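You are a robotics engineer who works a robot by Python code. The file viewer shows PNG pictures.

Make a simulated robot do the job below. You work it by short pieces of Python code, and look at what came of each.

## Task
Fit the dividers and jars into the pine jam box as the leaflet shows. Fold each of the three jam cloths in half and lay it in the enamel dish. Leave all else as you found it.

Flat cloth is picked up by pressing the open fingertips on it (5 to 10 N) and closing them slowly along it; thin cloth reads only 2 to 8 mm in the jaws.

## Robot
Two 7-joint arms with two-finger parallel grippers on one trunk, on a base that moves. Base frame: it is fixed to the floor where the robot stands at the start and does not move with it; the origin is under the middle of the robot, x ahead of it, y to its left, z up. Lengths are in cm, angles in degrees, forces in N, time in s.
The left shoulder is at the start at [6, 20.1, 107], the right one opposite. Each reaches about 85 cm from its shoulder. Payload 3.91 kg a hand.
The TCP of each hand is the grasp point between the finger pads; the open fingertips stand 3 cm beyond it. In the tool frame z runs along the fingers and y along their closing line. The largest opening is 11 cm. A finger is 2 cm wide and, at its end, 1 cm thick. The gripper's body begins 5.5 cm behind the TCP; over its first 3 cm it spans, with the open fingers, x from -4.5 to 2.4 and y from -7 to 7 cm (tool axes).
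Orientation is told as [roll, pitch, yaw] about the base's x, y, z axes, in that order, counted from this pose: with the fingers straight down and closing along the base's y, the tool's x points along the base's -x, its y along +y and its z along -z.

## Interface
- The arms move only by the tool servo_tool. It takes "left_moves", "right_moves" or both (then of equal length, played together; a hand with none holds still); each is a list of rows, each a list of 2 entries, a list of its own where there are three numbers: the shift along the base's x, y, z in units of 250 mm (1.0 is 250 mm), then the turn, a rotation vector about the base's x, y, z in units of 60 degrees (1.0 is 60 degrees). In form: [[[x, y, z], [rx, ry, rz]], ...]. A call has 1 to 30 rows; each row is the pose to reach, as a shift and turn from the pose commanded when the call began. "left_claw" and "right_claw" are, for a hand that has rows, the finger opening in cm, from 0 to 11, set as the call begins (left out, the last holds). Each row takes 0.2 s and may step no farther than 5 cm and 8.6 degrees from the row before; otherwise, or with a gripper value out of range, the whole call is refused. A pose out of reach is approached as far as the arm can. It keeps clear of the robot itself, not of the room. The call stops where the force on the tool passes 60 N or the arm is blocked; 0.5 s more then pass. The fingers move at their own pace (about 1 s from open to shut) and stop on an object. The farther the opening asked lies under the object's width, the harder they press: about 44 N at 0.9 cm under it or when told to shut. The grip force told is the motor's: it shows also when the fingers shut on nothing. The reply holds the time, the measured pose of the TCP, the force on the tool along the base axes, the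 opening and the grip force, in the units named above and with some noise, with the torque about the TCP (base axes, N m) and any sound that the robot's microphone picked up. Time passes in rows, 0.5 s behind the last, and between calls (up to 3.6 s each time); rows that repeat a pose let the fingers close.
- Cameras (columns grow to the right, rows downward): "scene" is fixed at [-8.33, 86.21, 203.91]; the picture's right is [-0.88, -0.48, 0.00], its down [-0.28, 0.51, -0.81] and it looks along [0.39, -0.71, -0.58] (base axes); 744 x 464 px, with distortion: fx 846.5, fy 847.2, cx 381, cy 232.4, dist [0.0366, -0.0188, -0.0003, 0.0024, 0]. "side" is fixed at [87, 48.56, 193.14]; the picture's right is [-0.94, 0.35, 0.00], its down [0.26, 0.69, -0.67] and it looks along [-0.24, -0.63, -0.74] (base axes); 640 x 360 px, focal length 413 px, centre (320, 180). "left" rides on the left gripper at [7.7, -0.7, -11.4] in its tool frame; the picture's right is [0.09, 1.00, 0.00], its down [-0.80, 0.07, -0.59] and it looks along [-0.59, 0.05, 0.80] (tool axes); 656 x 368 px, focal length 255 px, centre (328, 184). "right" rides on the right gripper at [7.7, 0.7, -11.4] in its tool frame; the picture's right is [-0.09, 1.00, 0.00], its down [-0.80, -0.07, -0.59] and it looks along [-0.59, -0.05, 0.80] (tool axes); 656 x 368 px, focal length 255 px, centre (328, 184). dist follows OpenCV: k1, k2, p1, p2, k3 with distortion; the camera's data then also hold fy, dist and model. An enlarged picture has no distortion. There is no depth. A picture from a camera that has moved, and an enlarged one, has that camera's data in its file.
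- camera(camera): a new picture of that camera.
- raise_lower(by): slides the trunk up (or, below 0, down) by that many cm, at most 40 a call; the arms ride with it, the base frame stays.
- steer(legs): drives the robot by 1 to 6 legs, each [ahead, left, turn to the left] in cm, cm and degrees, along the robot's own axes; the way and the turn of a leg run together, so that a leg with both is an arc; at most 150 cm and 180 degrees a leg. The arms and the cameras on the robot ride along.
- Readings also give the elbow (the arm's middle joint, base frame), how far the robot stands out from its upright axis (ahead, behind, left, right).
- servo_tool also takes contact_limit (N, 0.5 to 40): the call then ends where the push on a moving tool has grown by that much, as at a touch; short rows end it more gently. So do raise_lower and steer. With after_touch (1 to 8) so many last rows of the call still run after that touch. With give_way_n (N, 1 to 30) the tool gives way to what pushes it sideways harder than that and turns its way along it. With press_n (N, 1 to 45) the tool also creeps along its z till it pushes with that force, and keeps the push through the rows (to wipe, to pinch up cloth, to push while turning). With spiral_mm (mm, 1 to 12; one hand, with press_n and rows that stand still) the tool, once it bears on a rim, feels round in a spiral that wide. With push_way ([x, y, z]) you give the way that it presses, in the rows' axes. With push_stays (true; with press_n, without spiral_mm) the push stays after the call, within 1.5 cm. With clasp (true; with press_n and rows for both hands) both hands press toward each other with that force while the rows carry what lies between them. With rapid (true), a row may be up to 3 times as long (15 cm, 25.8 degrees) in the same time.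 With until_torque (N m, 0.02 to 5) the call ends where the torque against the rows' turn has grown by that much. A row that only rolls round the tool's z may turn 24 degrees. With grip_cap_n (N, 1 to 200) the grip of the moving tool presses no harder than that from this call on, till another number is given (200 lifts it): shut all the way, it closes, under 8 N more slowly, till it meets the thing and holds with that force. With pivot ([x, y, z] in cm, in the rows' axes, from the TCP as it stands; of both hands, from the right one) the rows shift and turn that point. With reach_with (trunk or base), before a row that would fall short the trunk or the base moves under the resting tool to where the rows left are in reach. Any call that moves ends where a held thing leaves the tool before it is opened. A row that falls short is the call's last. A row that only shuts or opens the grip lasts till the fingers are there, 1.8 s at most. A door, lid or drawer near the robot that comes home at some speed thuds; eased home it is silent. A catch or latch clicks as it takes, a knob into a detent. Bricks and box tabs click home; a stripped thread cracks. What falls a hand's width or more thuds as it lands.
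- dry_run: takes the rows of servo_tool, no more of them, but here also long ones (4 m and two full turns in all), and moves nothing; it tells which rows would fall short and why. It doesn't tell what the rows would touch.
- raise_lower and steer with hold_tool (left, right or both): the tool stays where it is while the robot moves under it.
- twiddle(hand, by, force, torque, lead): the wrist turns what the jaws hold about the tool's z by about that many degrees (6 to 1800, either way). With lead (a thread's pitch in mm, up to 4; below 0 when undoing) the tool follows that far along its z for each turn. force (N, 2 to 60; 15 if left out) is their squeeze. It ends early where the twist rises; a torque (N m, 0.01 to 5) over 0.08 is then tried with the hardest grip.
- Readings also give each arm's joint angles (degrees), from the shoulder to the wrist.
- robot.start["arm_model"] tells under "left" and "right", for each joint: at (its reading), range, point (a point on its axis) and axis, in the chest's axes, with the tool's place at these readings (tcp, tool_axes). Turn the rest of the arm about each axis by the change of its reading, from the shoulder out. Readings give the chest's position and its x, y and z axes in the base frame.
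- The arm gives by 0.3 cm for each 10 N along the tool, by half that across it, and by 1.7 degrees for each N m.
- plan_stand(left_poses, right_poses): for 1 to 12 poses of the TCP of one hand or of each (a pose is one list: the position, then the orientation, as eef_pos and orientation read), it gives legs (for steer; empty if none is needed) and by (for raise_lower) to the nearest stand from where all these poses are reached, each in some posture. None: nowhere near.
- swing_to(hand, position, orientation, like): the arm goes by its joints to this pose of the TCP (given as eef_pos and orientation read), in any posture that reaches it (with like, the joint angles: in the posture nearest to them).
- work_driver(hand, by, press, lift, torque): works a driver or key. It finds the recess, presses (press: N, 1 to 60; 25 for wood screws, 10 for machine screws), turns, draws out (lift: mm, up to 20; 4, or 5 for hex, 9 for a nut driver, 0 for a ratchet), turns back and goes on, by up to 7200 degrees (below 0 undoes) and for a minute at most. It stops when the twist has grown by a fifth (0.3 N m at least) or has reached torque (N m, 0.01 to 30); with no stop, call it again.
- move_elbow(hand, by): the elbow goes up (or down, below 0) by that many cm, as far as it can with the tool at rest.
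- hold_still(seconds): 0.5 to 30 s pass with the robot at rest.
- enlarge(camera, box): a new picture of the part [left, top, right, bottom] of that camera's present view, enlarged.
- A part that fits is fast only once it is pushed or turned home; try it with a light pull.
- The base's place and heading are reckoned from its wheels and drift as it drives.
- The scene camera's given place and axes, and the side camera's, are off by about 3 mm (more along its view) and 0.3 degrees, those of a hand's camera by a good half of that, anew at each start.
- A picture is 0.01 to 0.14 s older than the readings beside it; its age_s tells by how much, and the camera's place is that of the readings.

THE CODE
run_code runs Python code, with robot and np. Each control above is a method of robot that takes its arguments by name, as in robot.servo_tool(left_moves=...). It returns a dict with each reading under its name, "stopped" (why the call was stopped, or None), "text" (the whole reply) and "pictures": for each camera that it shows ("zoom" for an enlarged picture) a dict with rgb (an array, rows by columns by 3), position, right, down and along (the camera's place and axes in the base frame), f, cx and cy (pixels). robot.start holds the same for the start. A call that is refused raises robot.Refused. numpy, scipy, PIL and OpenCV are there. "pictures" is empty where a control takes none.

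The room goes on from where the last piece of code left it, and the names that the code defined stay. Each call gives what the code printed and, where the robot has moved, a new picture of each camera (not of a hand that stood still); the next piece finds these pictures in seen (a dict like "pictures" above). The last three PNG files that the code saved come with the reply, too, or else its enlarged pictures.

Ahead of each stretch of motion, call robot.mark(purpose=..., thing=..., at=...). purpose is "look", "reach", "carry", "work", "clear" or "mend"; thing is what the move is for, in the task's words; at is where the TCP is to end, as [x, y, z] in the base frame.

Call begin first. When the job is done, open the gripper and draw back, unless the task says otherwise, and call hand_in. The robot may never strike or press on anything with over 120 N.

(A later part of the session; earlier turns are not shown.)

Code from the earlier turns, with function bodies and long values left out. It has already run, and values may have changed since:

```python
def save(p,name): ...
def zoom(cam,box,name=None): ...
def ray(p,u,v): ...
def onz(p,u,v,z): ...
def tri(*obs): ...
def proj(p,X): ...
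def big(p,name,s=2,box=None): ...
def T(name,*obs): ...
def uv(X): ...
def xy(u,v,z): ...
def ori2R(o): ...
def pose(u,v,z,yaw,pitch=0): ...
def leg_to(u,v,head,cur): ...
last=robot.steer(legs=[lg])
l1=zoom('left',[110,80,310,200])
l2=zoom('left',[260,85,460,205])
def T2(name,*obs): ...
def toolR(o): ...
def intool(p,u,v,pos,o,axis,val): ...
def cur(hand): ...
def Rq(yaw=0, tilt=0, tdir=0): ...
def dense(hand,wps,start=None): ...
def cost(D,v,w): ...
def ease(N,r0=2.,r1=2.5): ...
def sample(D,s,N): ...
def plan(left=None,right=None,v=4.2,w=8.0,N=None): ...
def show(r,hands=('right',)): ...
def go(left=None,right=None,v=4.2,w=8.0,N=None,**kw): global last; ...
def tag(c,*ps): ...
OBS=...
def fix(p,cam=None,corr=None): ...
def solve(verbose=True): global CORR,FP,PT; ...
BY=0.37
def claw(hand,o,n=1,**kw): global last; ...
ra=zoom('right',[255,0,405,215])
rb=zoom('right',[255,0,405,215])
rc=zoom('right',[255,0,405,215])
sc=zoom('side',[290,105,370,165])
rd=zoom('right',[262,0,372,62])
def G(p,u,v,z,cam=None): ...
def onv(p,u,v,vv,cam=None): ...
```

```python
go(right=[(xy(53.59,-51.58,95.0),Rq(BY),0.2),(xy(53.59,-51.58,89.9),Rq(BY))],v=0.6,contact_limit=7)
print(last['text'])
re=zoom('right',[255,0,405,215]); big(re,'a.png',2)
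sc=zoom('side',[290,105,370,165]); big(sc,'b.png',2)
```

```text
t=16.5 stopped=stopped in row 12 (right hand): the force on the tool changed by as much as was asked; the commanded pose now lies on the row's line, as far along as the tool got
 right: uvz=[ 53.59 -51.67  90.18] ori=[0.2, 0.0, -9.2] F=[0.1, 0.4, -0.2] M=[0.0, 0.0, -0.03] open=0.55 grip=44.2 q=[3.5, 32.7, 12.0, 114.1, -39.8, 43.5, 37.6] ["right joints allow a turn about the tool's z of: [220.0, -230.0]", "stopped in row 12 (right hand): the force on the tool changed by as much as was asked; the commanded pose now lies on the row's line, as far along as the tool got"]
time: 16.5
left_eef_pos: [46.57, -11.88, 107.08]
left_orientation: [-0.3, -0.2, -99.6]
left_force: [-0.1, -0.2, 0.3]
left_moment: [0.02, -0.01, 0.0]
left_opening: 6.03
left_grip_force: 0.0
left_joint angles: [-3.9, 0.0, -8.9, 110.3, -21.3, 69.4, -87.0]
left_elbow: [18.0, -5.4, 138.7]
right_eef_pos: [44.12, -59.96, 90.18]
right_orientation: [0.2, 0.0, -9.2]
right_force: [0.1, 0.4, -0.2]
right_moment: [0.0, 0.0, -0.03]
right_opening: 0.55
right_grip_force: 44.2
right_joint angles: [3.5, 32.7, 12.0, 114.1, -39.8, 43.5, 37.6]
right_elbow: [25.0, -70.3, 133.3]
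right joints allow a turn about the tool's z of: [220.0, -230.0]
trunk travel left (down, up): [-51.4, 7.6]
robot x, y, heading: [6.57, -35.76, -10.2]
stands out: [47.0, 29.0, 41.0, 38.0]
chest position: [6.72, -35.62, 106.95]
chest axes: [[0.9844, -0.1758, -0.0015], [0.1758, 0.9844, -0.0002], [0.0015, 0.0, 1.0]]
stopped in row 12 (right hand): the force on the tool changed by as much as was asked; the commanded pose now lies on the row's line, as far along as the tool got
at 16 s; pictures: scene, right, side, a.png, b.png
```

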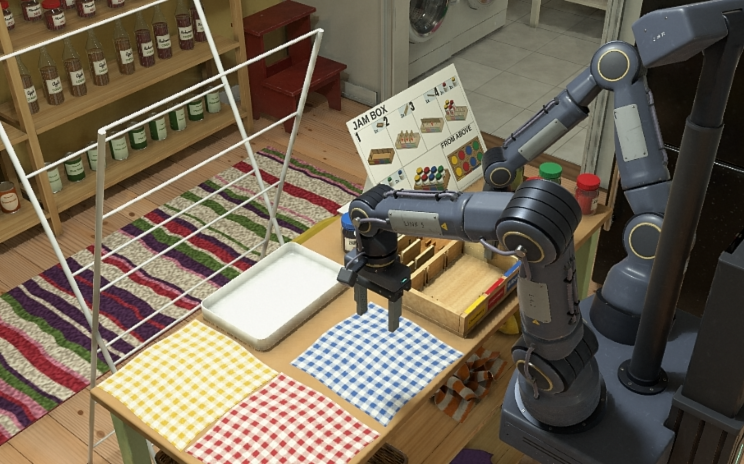

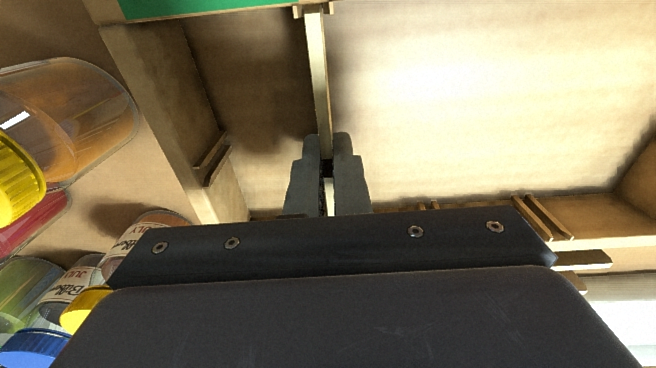

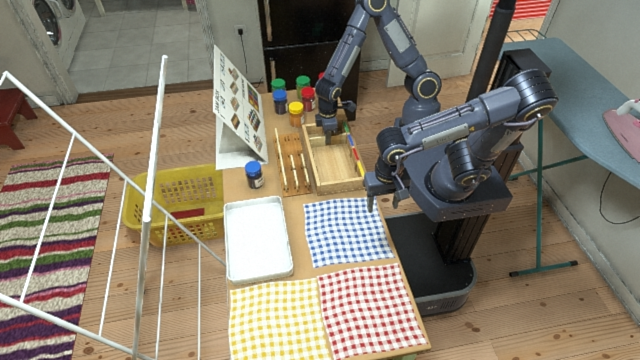

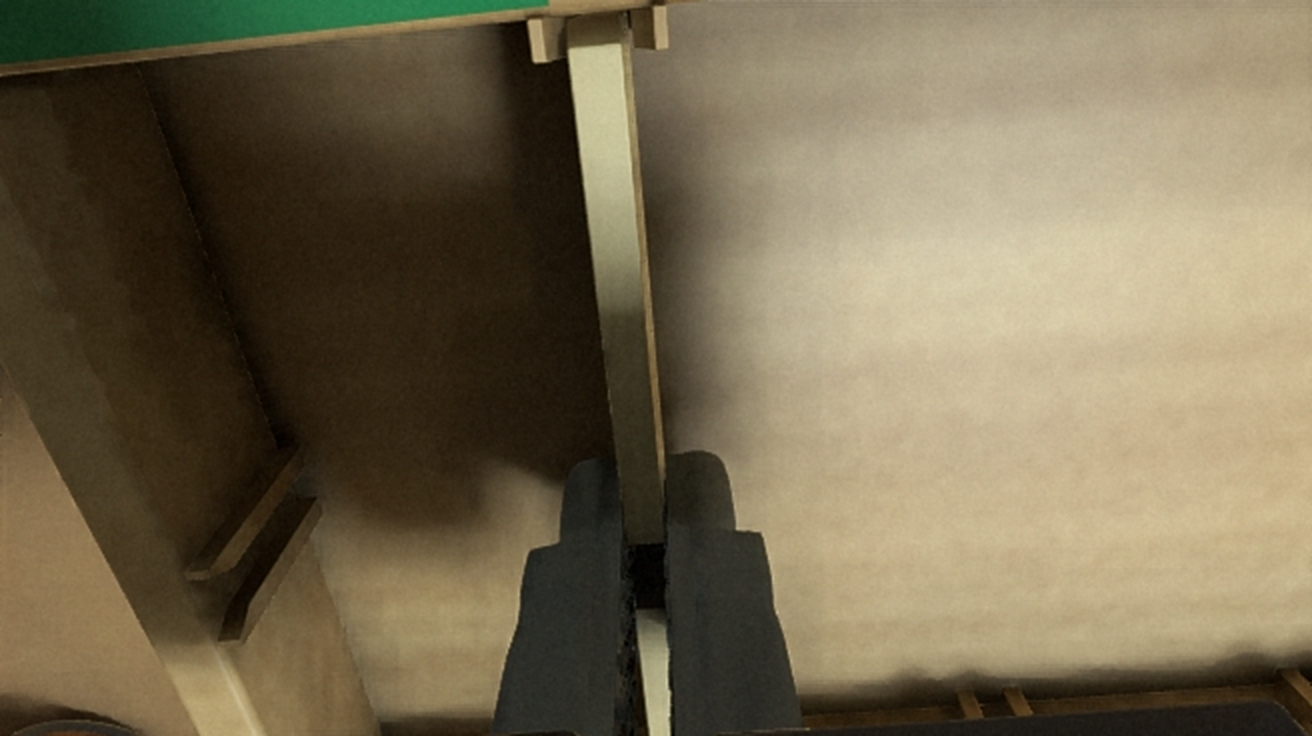

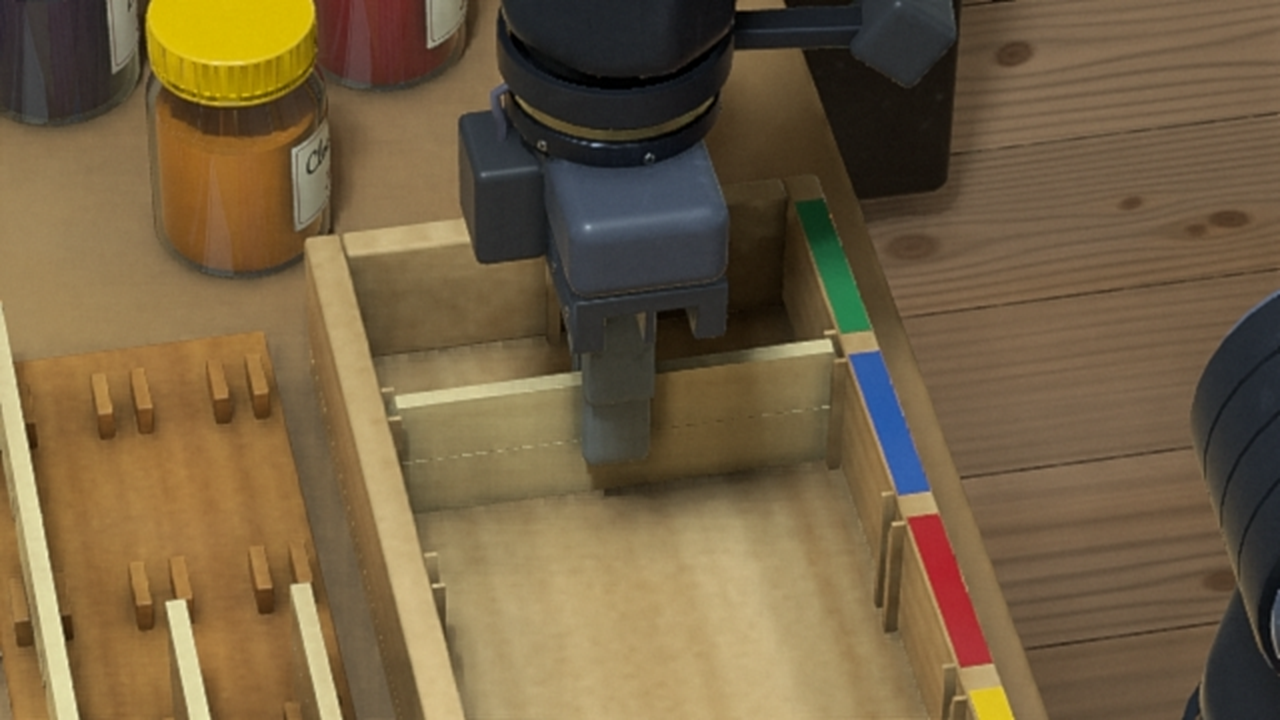

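```python
robot.mark(purpose='clear',thing='first short divider',at=list(xy(53.59,-51.67,95)))
claw('right',1.9)
robot.mark(purpose='reach',thing='second short divider',at=list(xy(64.45,-37.66,89.8)))
go(right=[(xy(53.59,-51.67,96),Rq(BY),2),(xy(64.45,-37.66,96),Rq(90+BY),2),(xy(64.45,-37.66,89.8),Rq(90+BY))],v=3.0)
ra=zoom('right',[255,0,405,215]); big(ra,'a.png',2)
```

```text
t=17.1 stopped=None
 right: uvz=[ 53.64 -51.57  90.12] ori=[0.2, 0.0, -9.2] F=[-0.2, -0.1, 0.1] M=[0.02, -0.02, 0.0] open=1.95 grip=0.1 q=[3.3, 32.9, 12.0, 114.0, -39.8, 43.5, 37.8] ["right joints allow a turn about the tool's z of: [220.0, -230.0]"]
t=20.9 stopped=None
 right: uvz=[ 64.35 -37.69  89.9 ] ori=[0.3, -0.2, 80.5] F=[-0.8, -0.1, 2.0] M=[-0.03, 0.05, 0.01] open=1.95 grip=0.3 q=[-2.1, 57.5, 29.4, 82.5, -49.4, 63.6, -39.1] ["right joints allow a turn about the tool's z of: [280.0, -140.0]"]
at 21 s; pictures: scene, right, side, a.png
```

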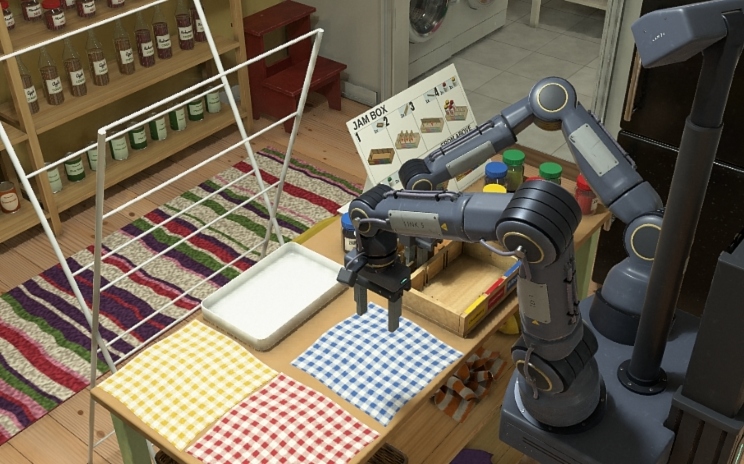

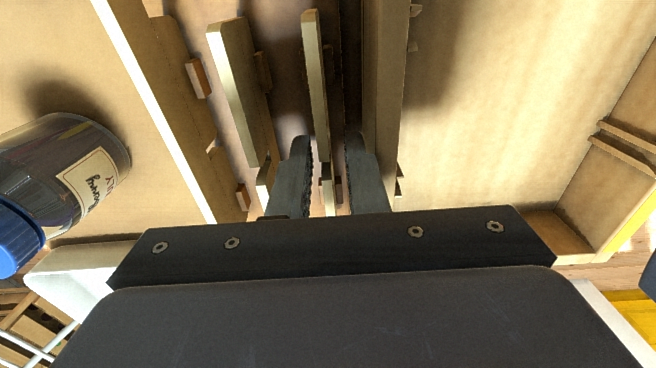

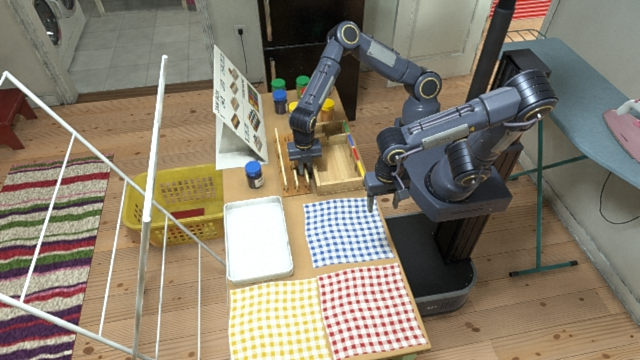

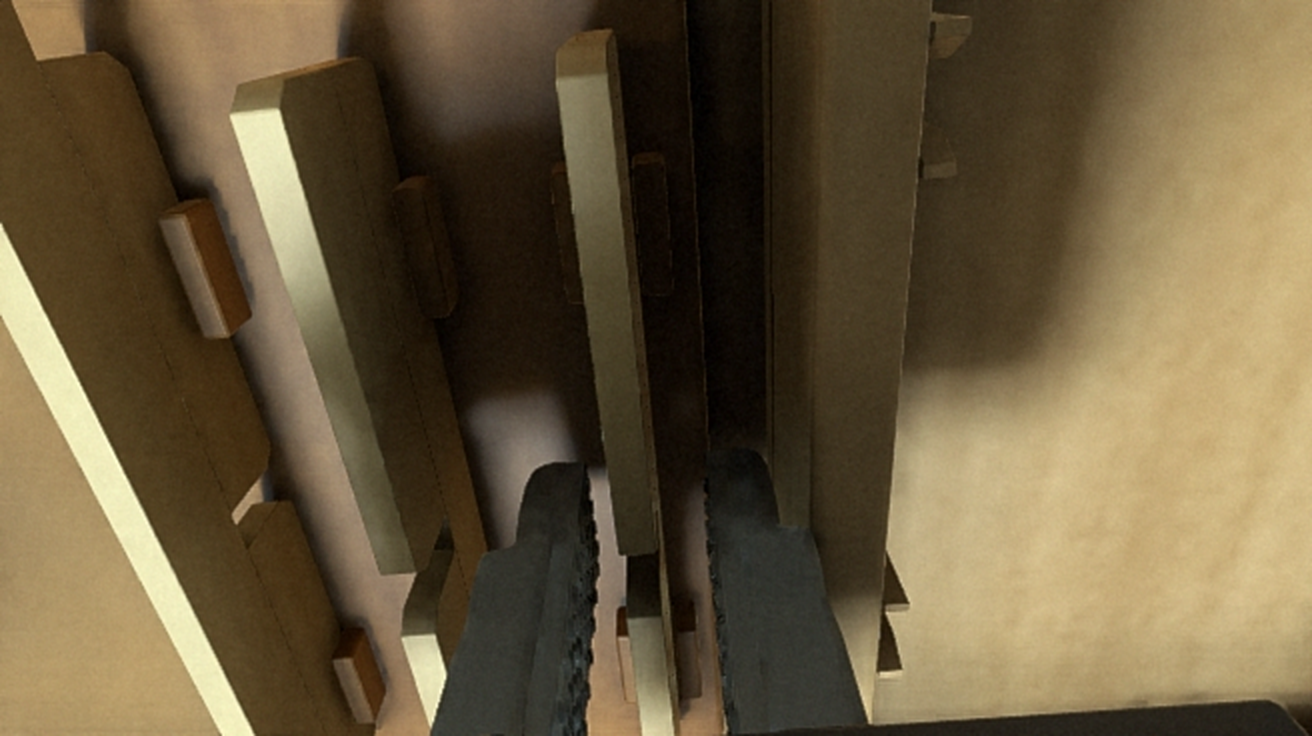

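```python
claw('right',0)
robot.mark(purpose='carry',thing='second short divider',at=list(xy(53.34,-43.98,90.2)))
p=uv(last['right_eef_pos'])
go(right=[(xy(64.45,p[1],97.1),Rq(90+BY),1.8),(xy(53.34,-43.98,97.1),Rq(BY+4),1.5),(xy(53.34,-43.98,95.5),Rq(BY))],v=3.0)
rd=zoom('right',[262,0,372,62]); big(rd,'a.png',2); tag('right',rd)
sc=zoom('side',[290,115,370,175]); big(sc,'b.png',2); tag('side',sc)
```

```text
t=21.7 stopped=None
 right: uvz=[ 64.45 -37.66  89.8 ] ori=[-0.1, -0.5, 80.5] F=[0.2, 0.1, 0.1] M=[0.02, -0.07, 0.02] open=0.55 grip=44.1 q=[-2.0, 57.5, 29.4, 82.7, -49.6, 63.0, -39.0] ["right joints allow a turn about the tool's z of: [280.0, -140.0]"]
t=25.3 stopped=None
 right: uvz=[ 53.36 -43.99  95.53] ori=[-0.2, 0.3, -9.2] F=[-0.5, -0.1, 0.1] M=[0.01, -0.08, 0.01] open=0.55 grip=44.3 q=[-7.6, 31.8, 16.3, 109.6, -34.5, 53.5, 45.5] ["right joints allow a turn about the tool's z of: [210.0, -240.0]"]
at 25 s; pictures: scene, right, side, a.png, b.png
```

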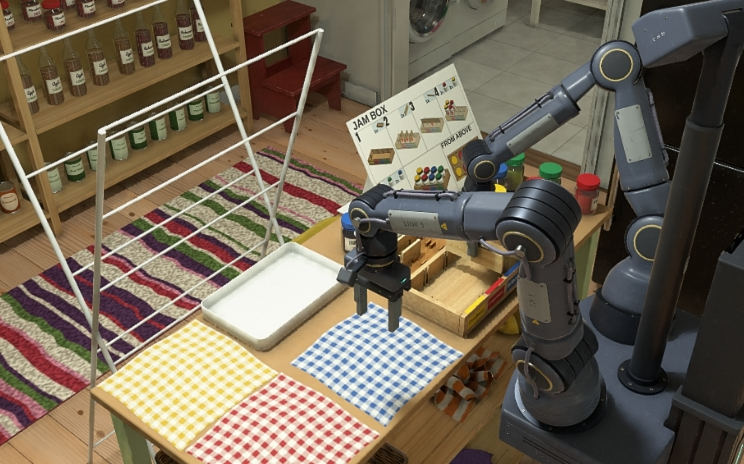

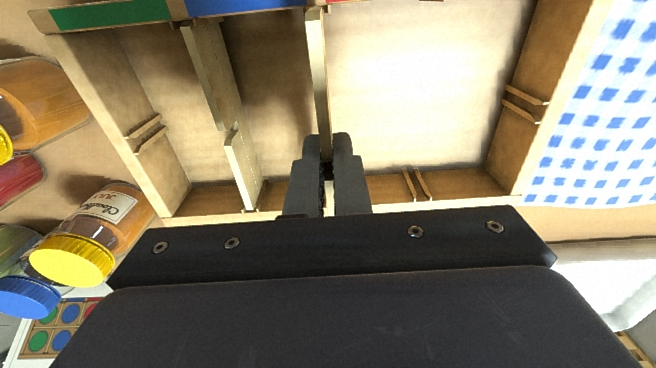

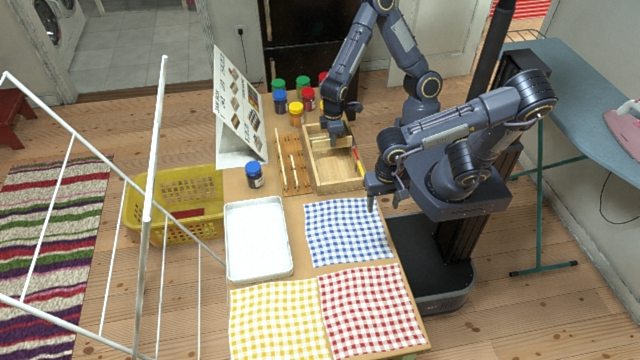

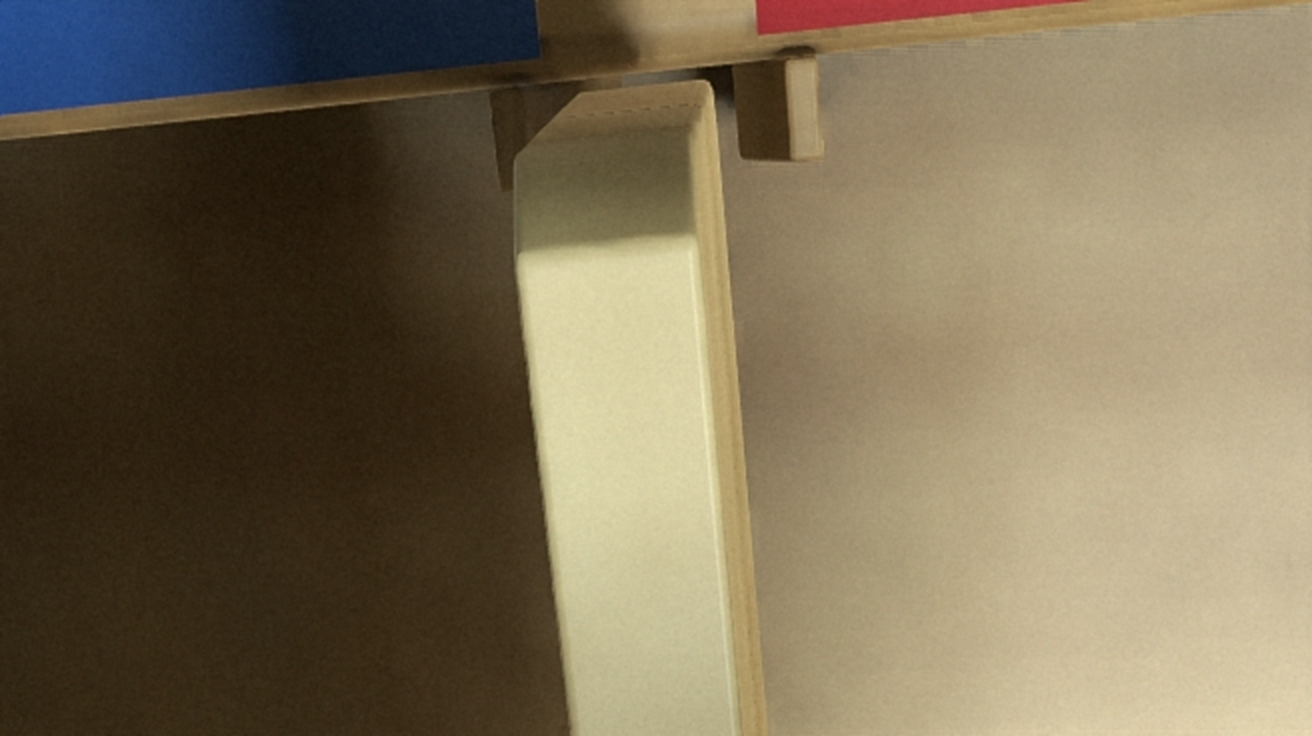

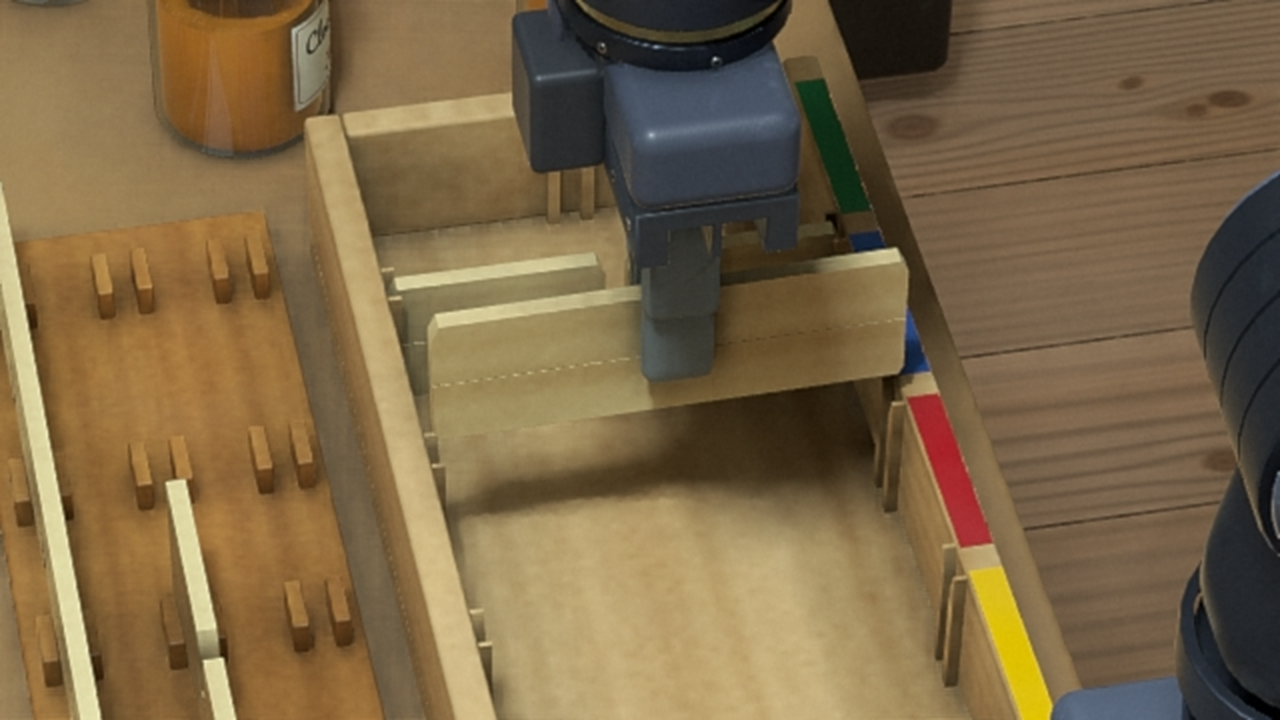

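```python
go(right=[(xy(53.38,-43.95,89.9),Rq(BY))],v=0.6,contact_limit=7)
sc=zoom('side',[290,115,370,175]); big(sc,'b.png',2); tag('side',sc)
if last['right_eef_pos'][2]<90.35:
    p=uv(last['right_eef_pos'])
    robot.mark(purpose='clear',thing='second short divider',at=list(xy(p[0],p[1],95)))
    claw('right',1.9)
    robot.mark(purpose='reach',thing='third short divider',at=list(xy(68.27,-37.64,89.8)))
    go(right=[(xy(p[0],p[1],96),Rq(BY),2),(xy(68.3,-37.62,96),Rq(90+BY),2),(xy(68.3,-37.62,89.75),Rq(90+BY))],v=3.0)
    ra=zoom('right',[255,0,405,215]); big(ra,'a.png',2)
```

```text
t=28.4 stopped=stopped in row 12 (right hand): the force on the tool changed by as much as was asked; the commanded pose now lies on the row's line, as far along as the tool got
 right: uvz=[ 53.31 -43.97  90.25] ori=[0.0, 0.1, -9.4] F=[-0.4, 0.0, 0.0] M=[-0.01, -0.04, -0.01] open=0.55 grip=44.0 q=[-8.0, 38.1, 12.3, 111.8, -39.4, 44.8, 49.2] ["right joints allow a turn about the tool's z of: [210.0, -240.0]", "stopped in row 12 (right hand): the force on the tool changed by as much as was asked; the commanded pose now lies on the row's line, as far along as the tool got"]
t=29.2 stopped=None
 right: uvz=[ 53.32 -43.99  90.29] ori=[0.0, 0.2, -9.4] F=[-0.4, -0.2, 0.1] M=[0.02, -0.05, 0.0] open=1.95 grip=0.1 q=[-7.9, 38.0, 12.3, 111.7, -39.3, 44.9, 49.1] ["right joints allow a turn about the tool's z of: [210.0, -240.0]"]
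t=33.1 stopped=None
 right: uvz=[ 68.29 -37.59  89.65] ori=[0.2, -0.3, 80.5] F=[0.0, -0.2, 0.0] M=[0.03, -0.01, 0.0] open=1.95 grip=0.0 q=[-2.9, 62.1, 29.0, 72.1, -48.8, 67.1, -44.5] ["right joints allow a turn about the tool's z of: [270.0, -130.0]"]
at 33 s; pictures: scene, right, side, b.png, a.png
```

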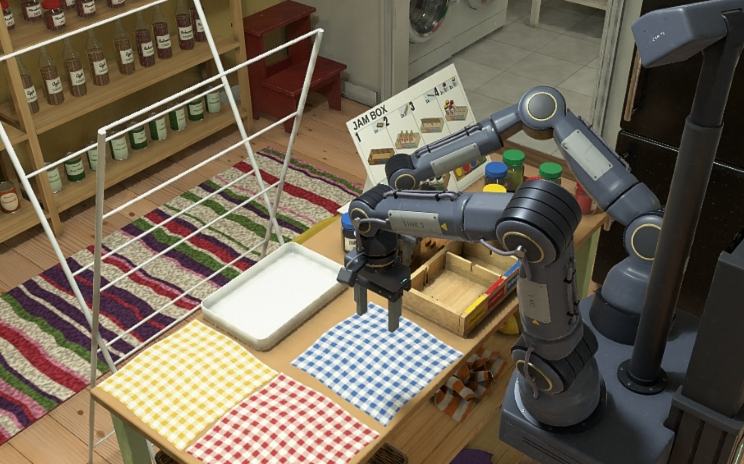

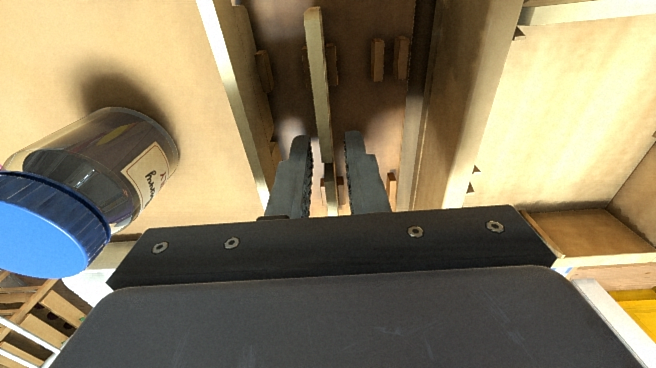

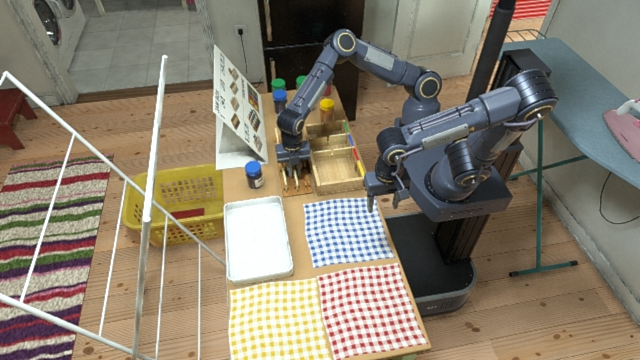

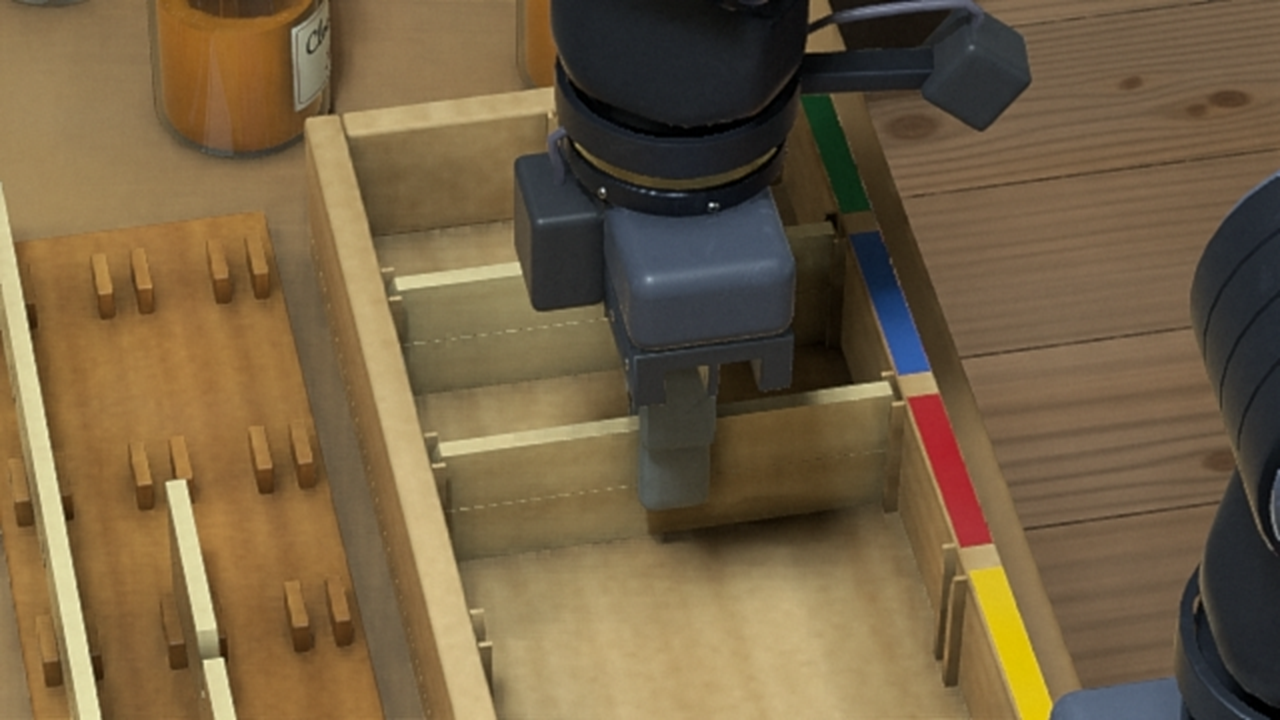

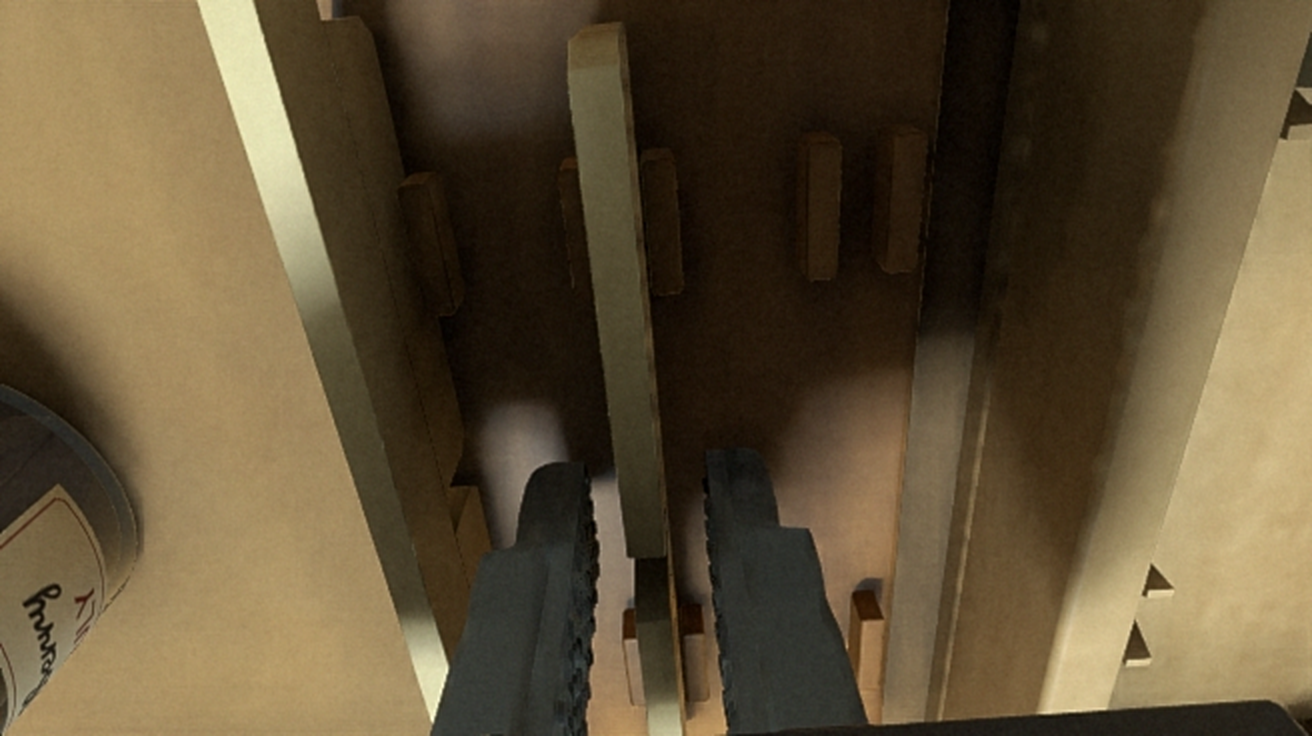

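```python
claw('right',0)
robot.mark(purpose='carry',thing='third short divider',at=list(xy(53.4,-36.38,90.15)))
p=uv(last['right_eef_pos'])
go(right=[(xy(p[0],p[1],97.0),Rq(90+BY),1.8),(xy(53.38,-36.38,97.0),Rq(BY+4),1.5),(xy(53.38,-36.38,95.4),Rq(BY))],v=3.0)
rd=zoom('right',[262,0,372,62]); big(rd,'a.png',2); tag('right',rd)
sc=zoom('side',[290,125,370,185]); big(sc,'b.png',2); tag('side',sc)
```

```text
t=33.8 stopped=None
 right: uvz=[ 68.32 -37.61  89.66] ori=[0.3, -0.3, 80.5] F=[-0.1, -0.3, 0.3] M=[0.03, -0.02, 0.01] open=0.55 grip=44.2 q=[-2.9, 62.2, 29.0, 71.9, -48.8, 67.2, -44.6] ["right joints allow a turn about the tool's z of: [270.0, -130.0]"]
t=37.4 stopped=None
 right: uvz=[ 53.33 -36.29  95.44] ori=[0.0, 0.5, -9.3] F=[-0.2, -0.4, -0.1] M=[0.05, -0.03, 0.0] open=0.55 grip=43.8 q=[-18.1, 38.9, 15.8, 103.5, -33.1, 55.1, 53.9] ["right joints allow a turn about the tool's z of: [190.0, -250.0]"]
at 37 s; pictures: scene, right, side, a.png, b.png
```

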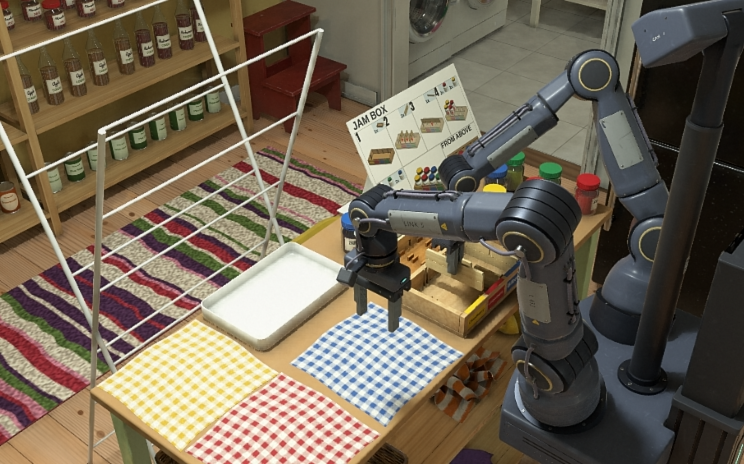

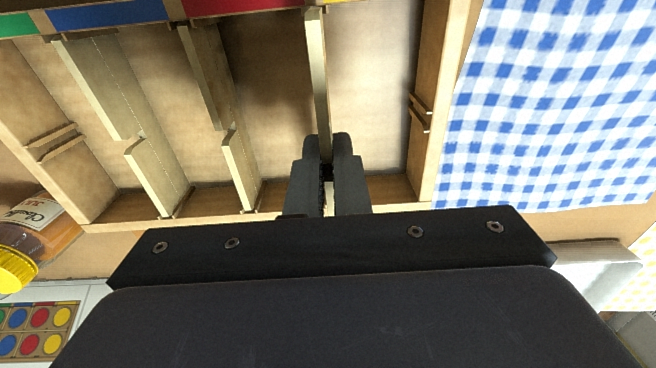

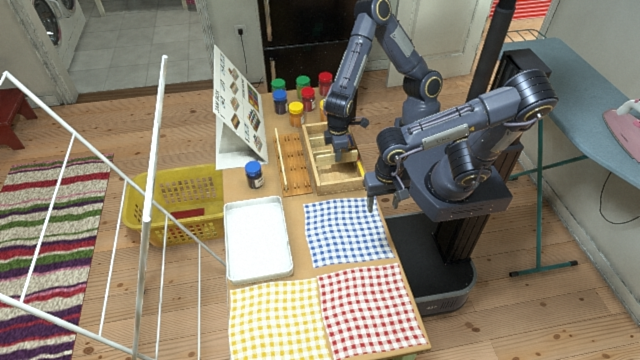

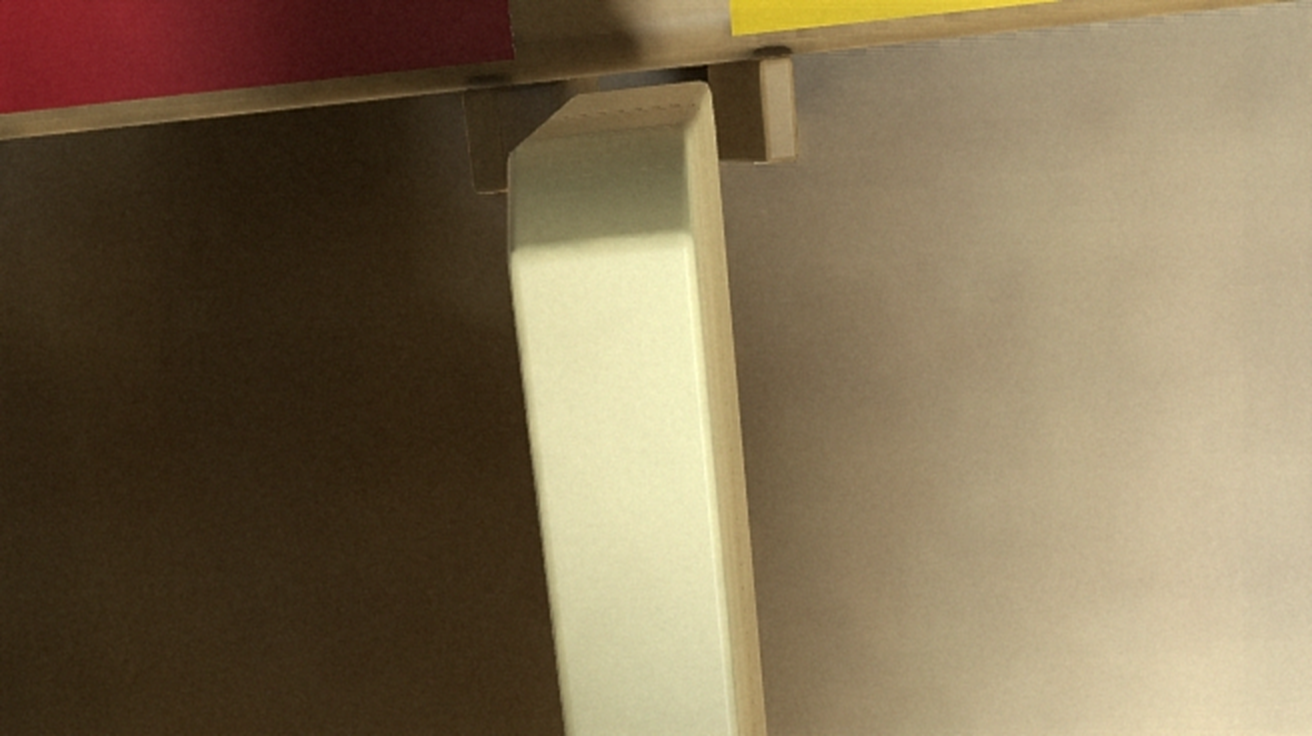

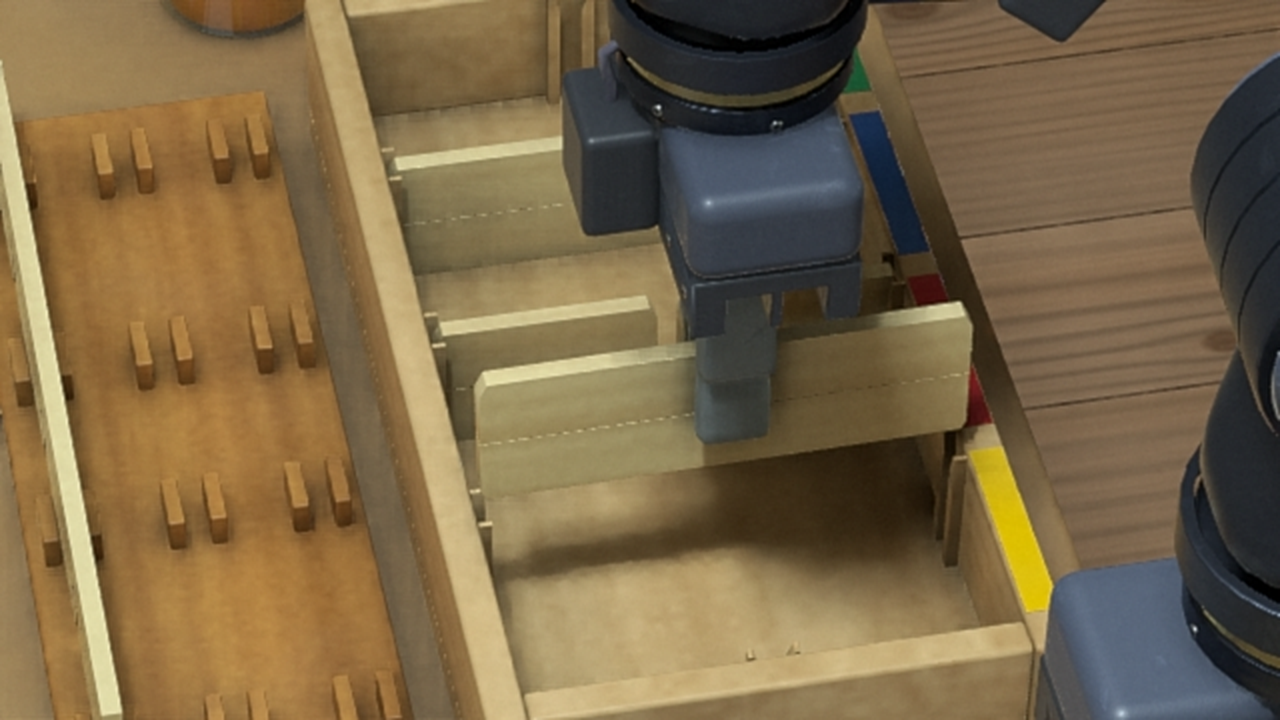

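```python
go(right=[(xy(53.35,-36.35,89.8),Rq(BY,-0.15))],v=0.6,contact_limit=7)
sc=zoom('side',[290,125,370,185]); big(sc,'b.png',2); tag('side',sc)
if last['right_eef_pos'][2]<90.3:
    p=uv(last['right_eef_pos'])
    robot.mark(purpose='clear',thing='third short divider',at=list(xy(p[0],p[1],95)))
    claw('right',1.9)
    robot.mark(purpose='reach',thing='long divider',at=list(xy(72.1,-42.5,89.8)))
    go(right=[(xy(p[0],p[1],96),Rq(BY),2),(xy(72.12,-42.5,96),Rq(90+BY),2),(xy(72.12,-42.5,89.9),Rq(90+BY))],v=3.0)
    ra=zoom('right',[255,0,405,215]); big(ra,'a.png',2); tag('right',ra)
    cb=zoom('scene',[400,205,550,345]); big(cb,'c.png',2); tag('scene',cb)
```

```text
t=40.6 stopped=stopped in row 12 (right hand): the force on the tool changed by as much as was asked; the commanded pose now lies on the row's line, as far along as the tool got
 right: uvz=[ 53.39 -36.4   90.07] ori=[-0.1, -0.2, -9.2] F=[-0.3, 0.1, 0.2] M=[-0.02, -0.04, -0.01] open=0.55 grip=43.7 q=[-18.5, 44.8, 11.9, 105.8, -37.6, 46.4, 56.9] ["right joints allow a turn about the tool's z of: [190.0, -250.0]", "stopped in row 12 (right hand): the force on the tool changed by as much as was asked; the commanded pose now lies on the row's line, as far along as the tool got"]
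t=41.2 stopped=None
 right: uvz=[ 53.4 -36.4  90. ] ori=[-0.1, -0.1, -9.2] F=[-0.4, 0.0, 0.3] M=[-0.01, -0.05, -0.01] open=1.95 grip=0.0 q=[-18.5, 44.9, 11.9, 105.7, -37.6, 46.4, 56.9] ["right joints allow a turn about the tool's z of: [190.0, -250.0]"]
t=45.3 stopped=None
 right: uvz=[ 72.08 -42.51  89.92] ori=[0.4, -0.2, 80.5] F=[-0.1, -0.2, 0.1] M=[0.02, -0.01, -0.01] open=1.95 grip=0.0 q=[0.9, 63.2, 28.2, 64.4, -47.6, 70.2, -53.9] ["right joints allow a turn about the tool's z of: [270.0, -120.0]"]
at 45 s; pictures: scene, right, side, b.png, a.png, c.png
```

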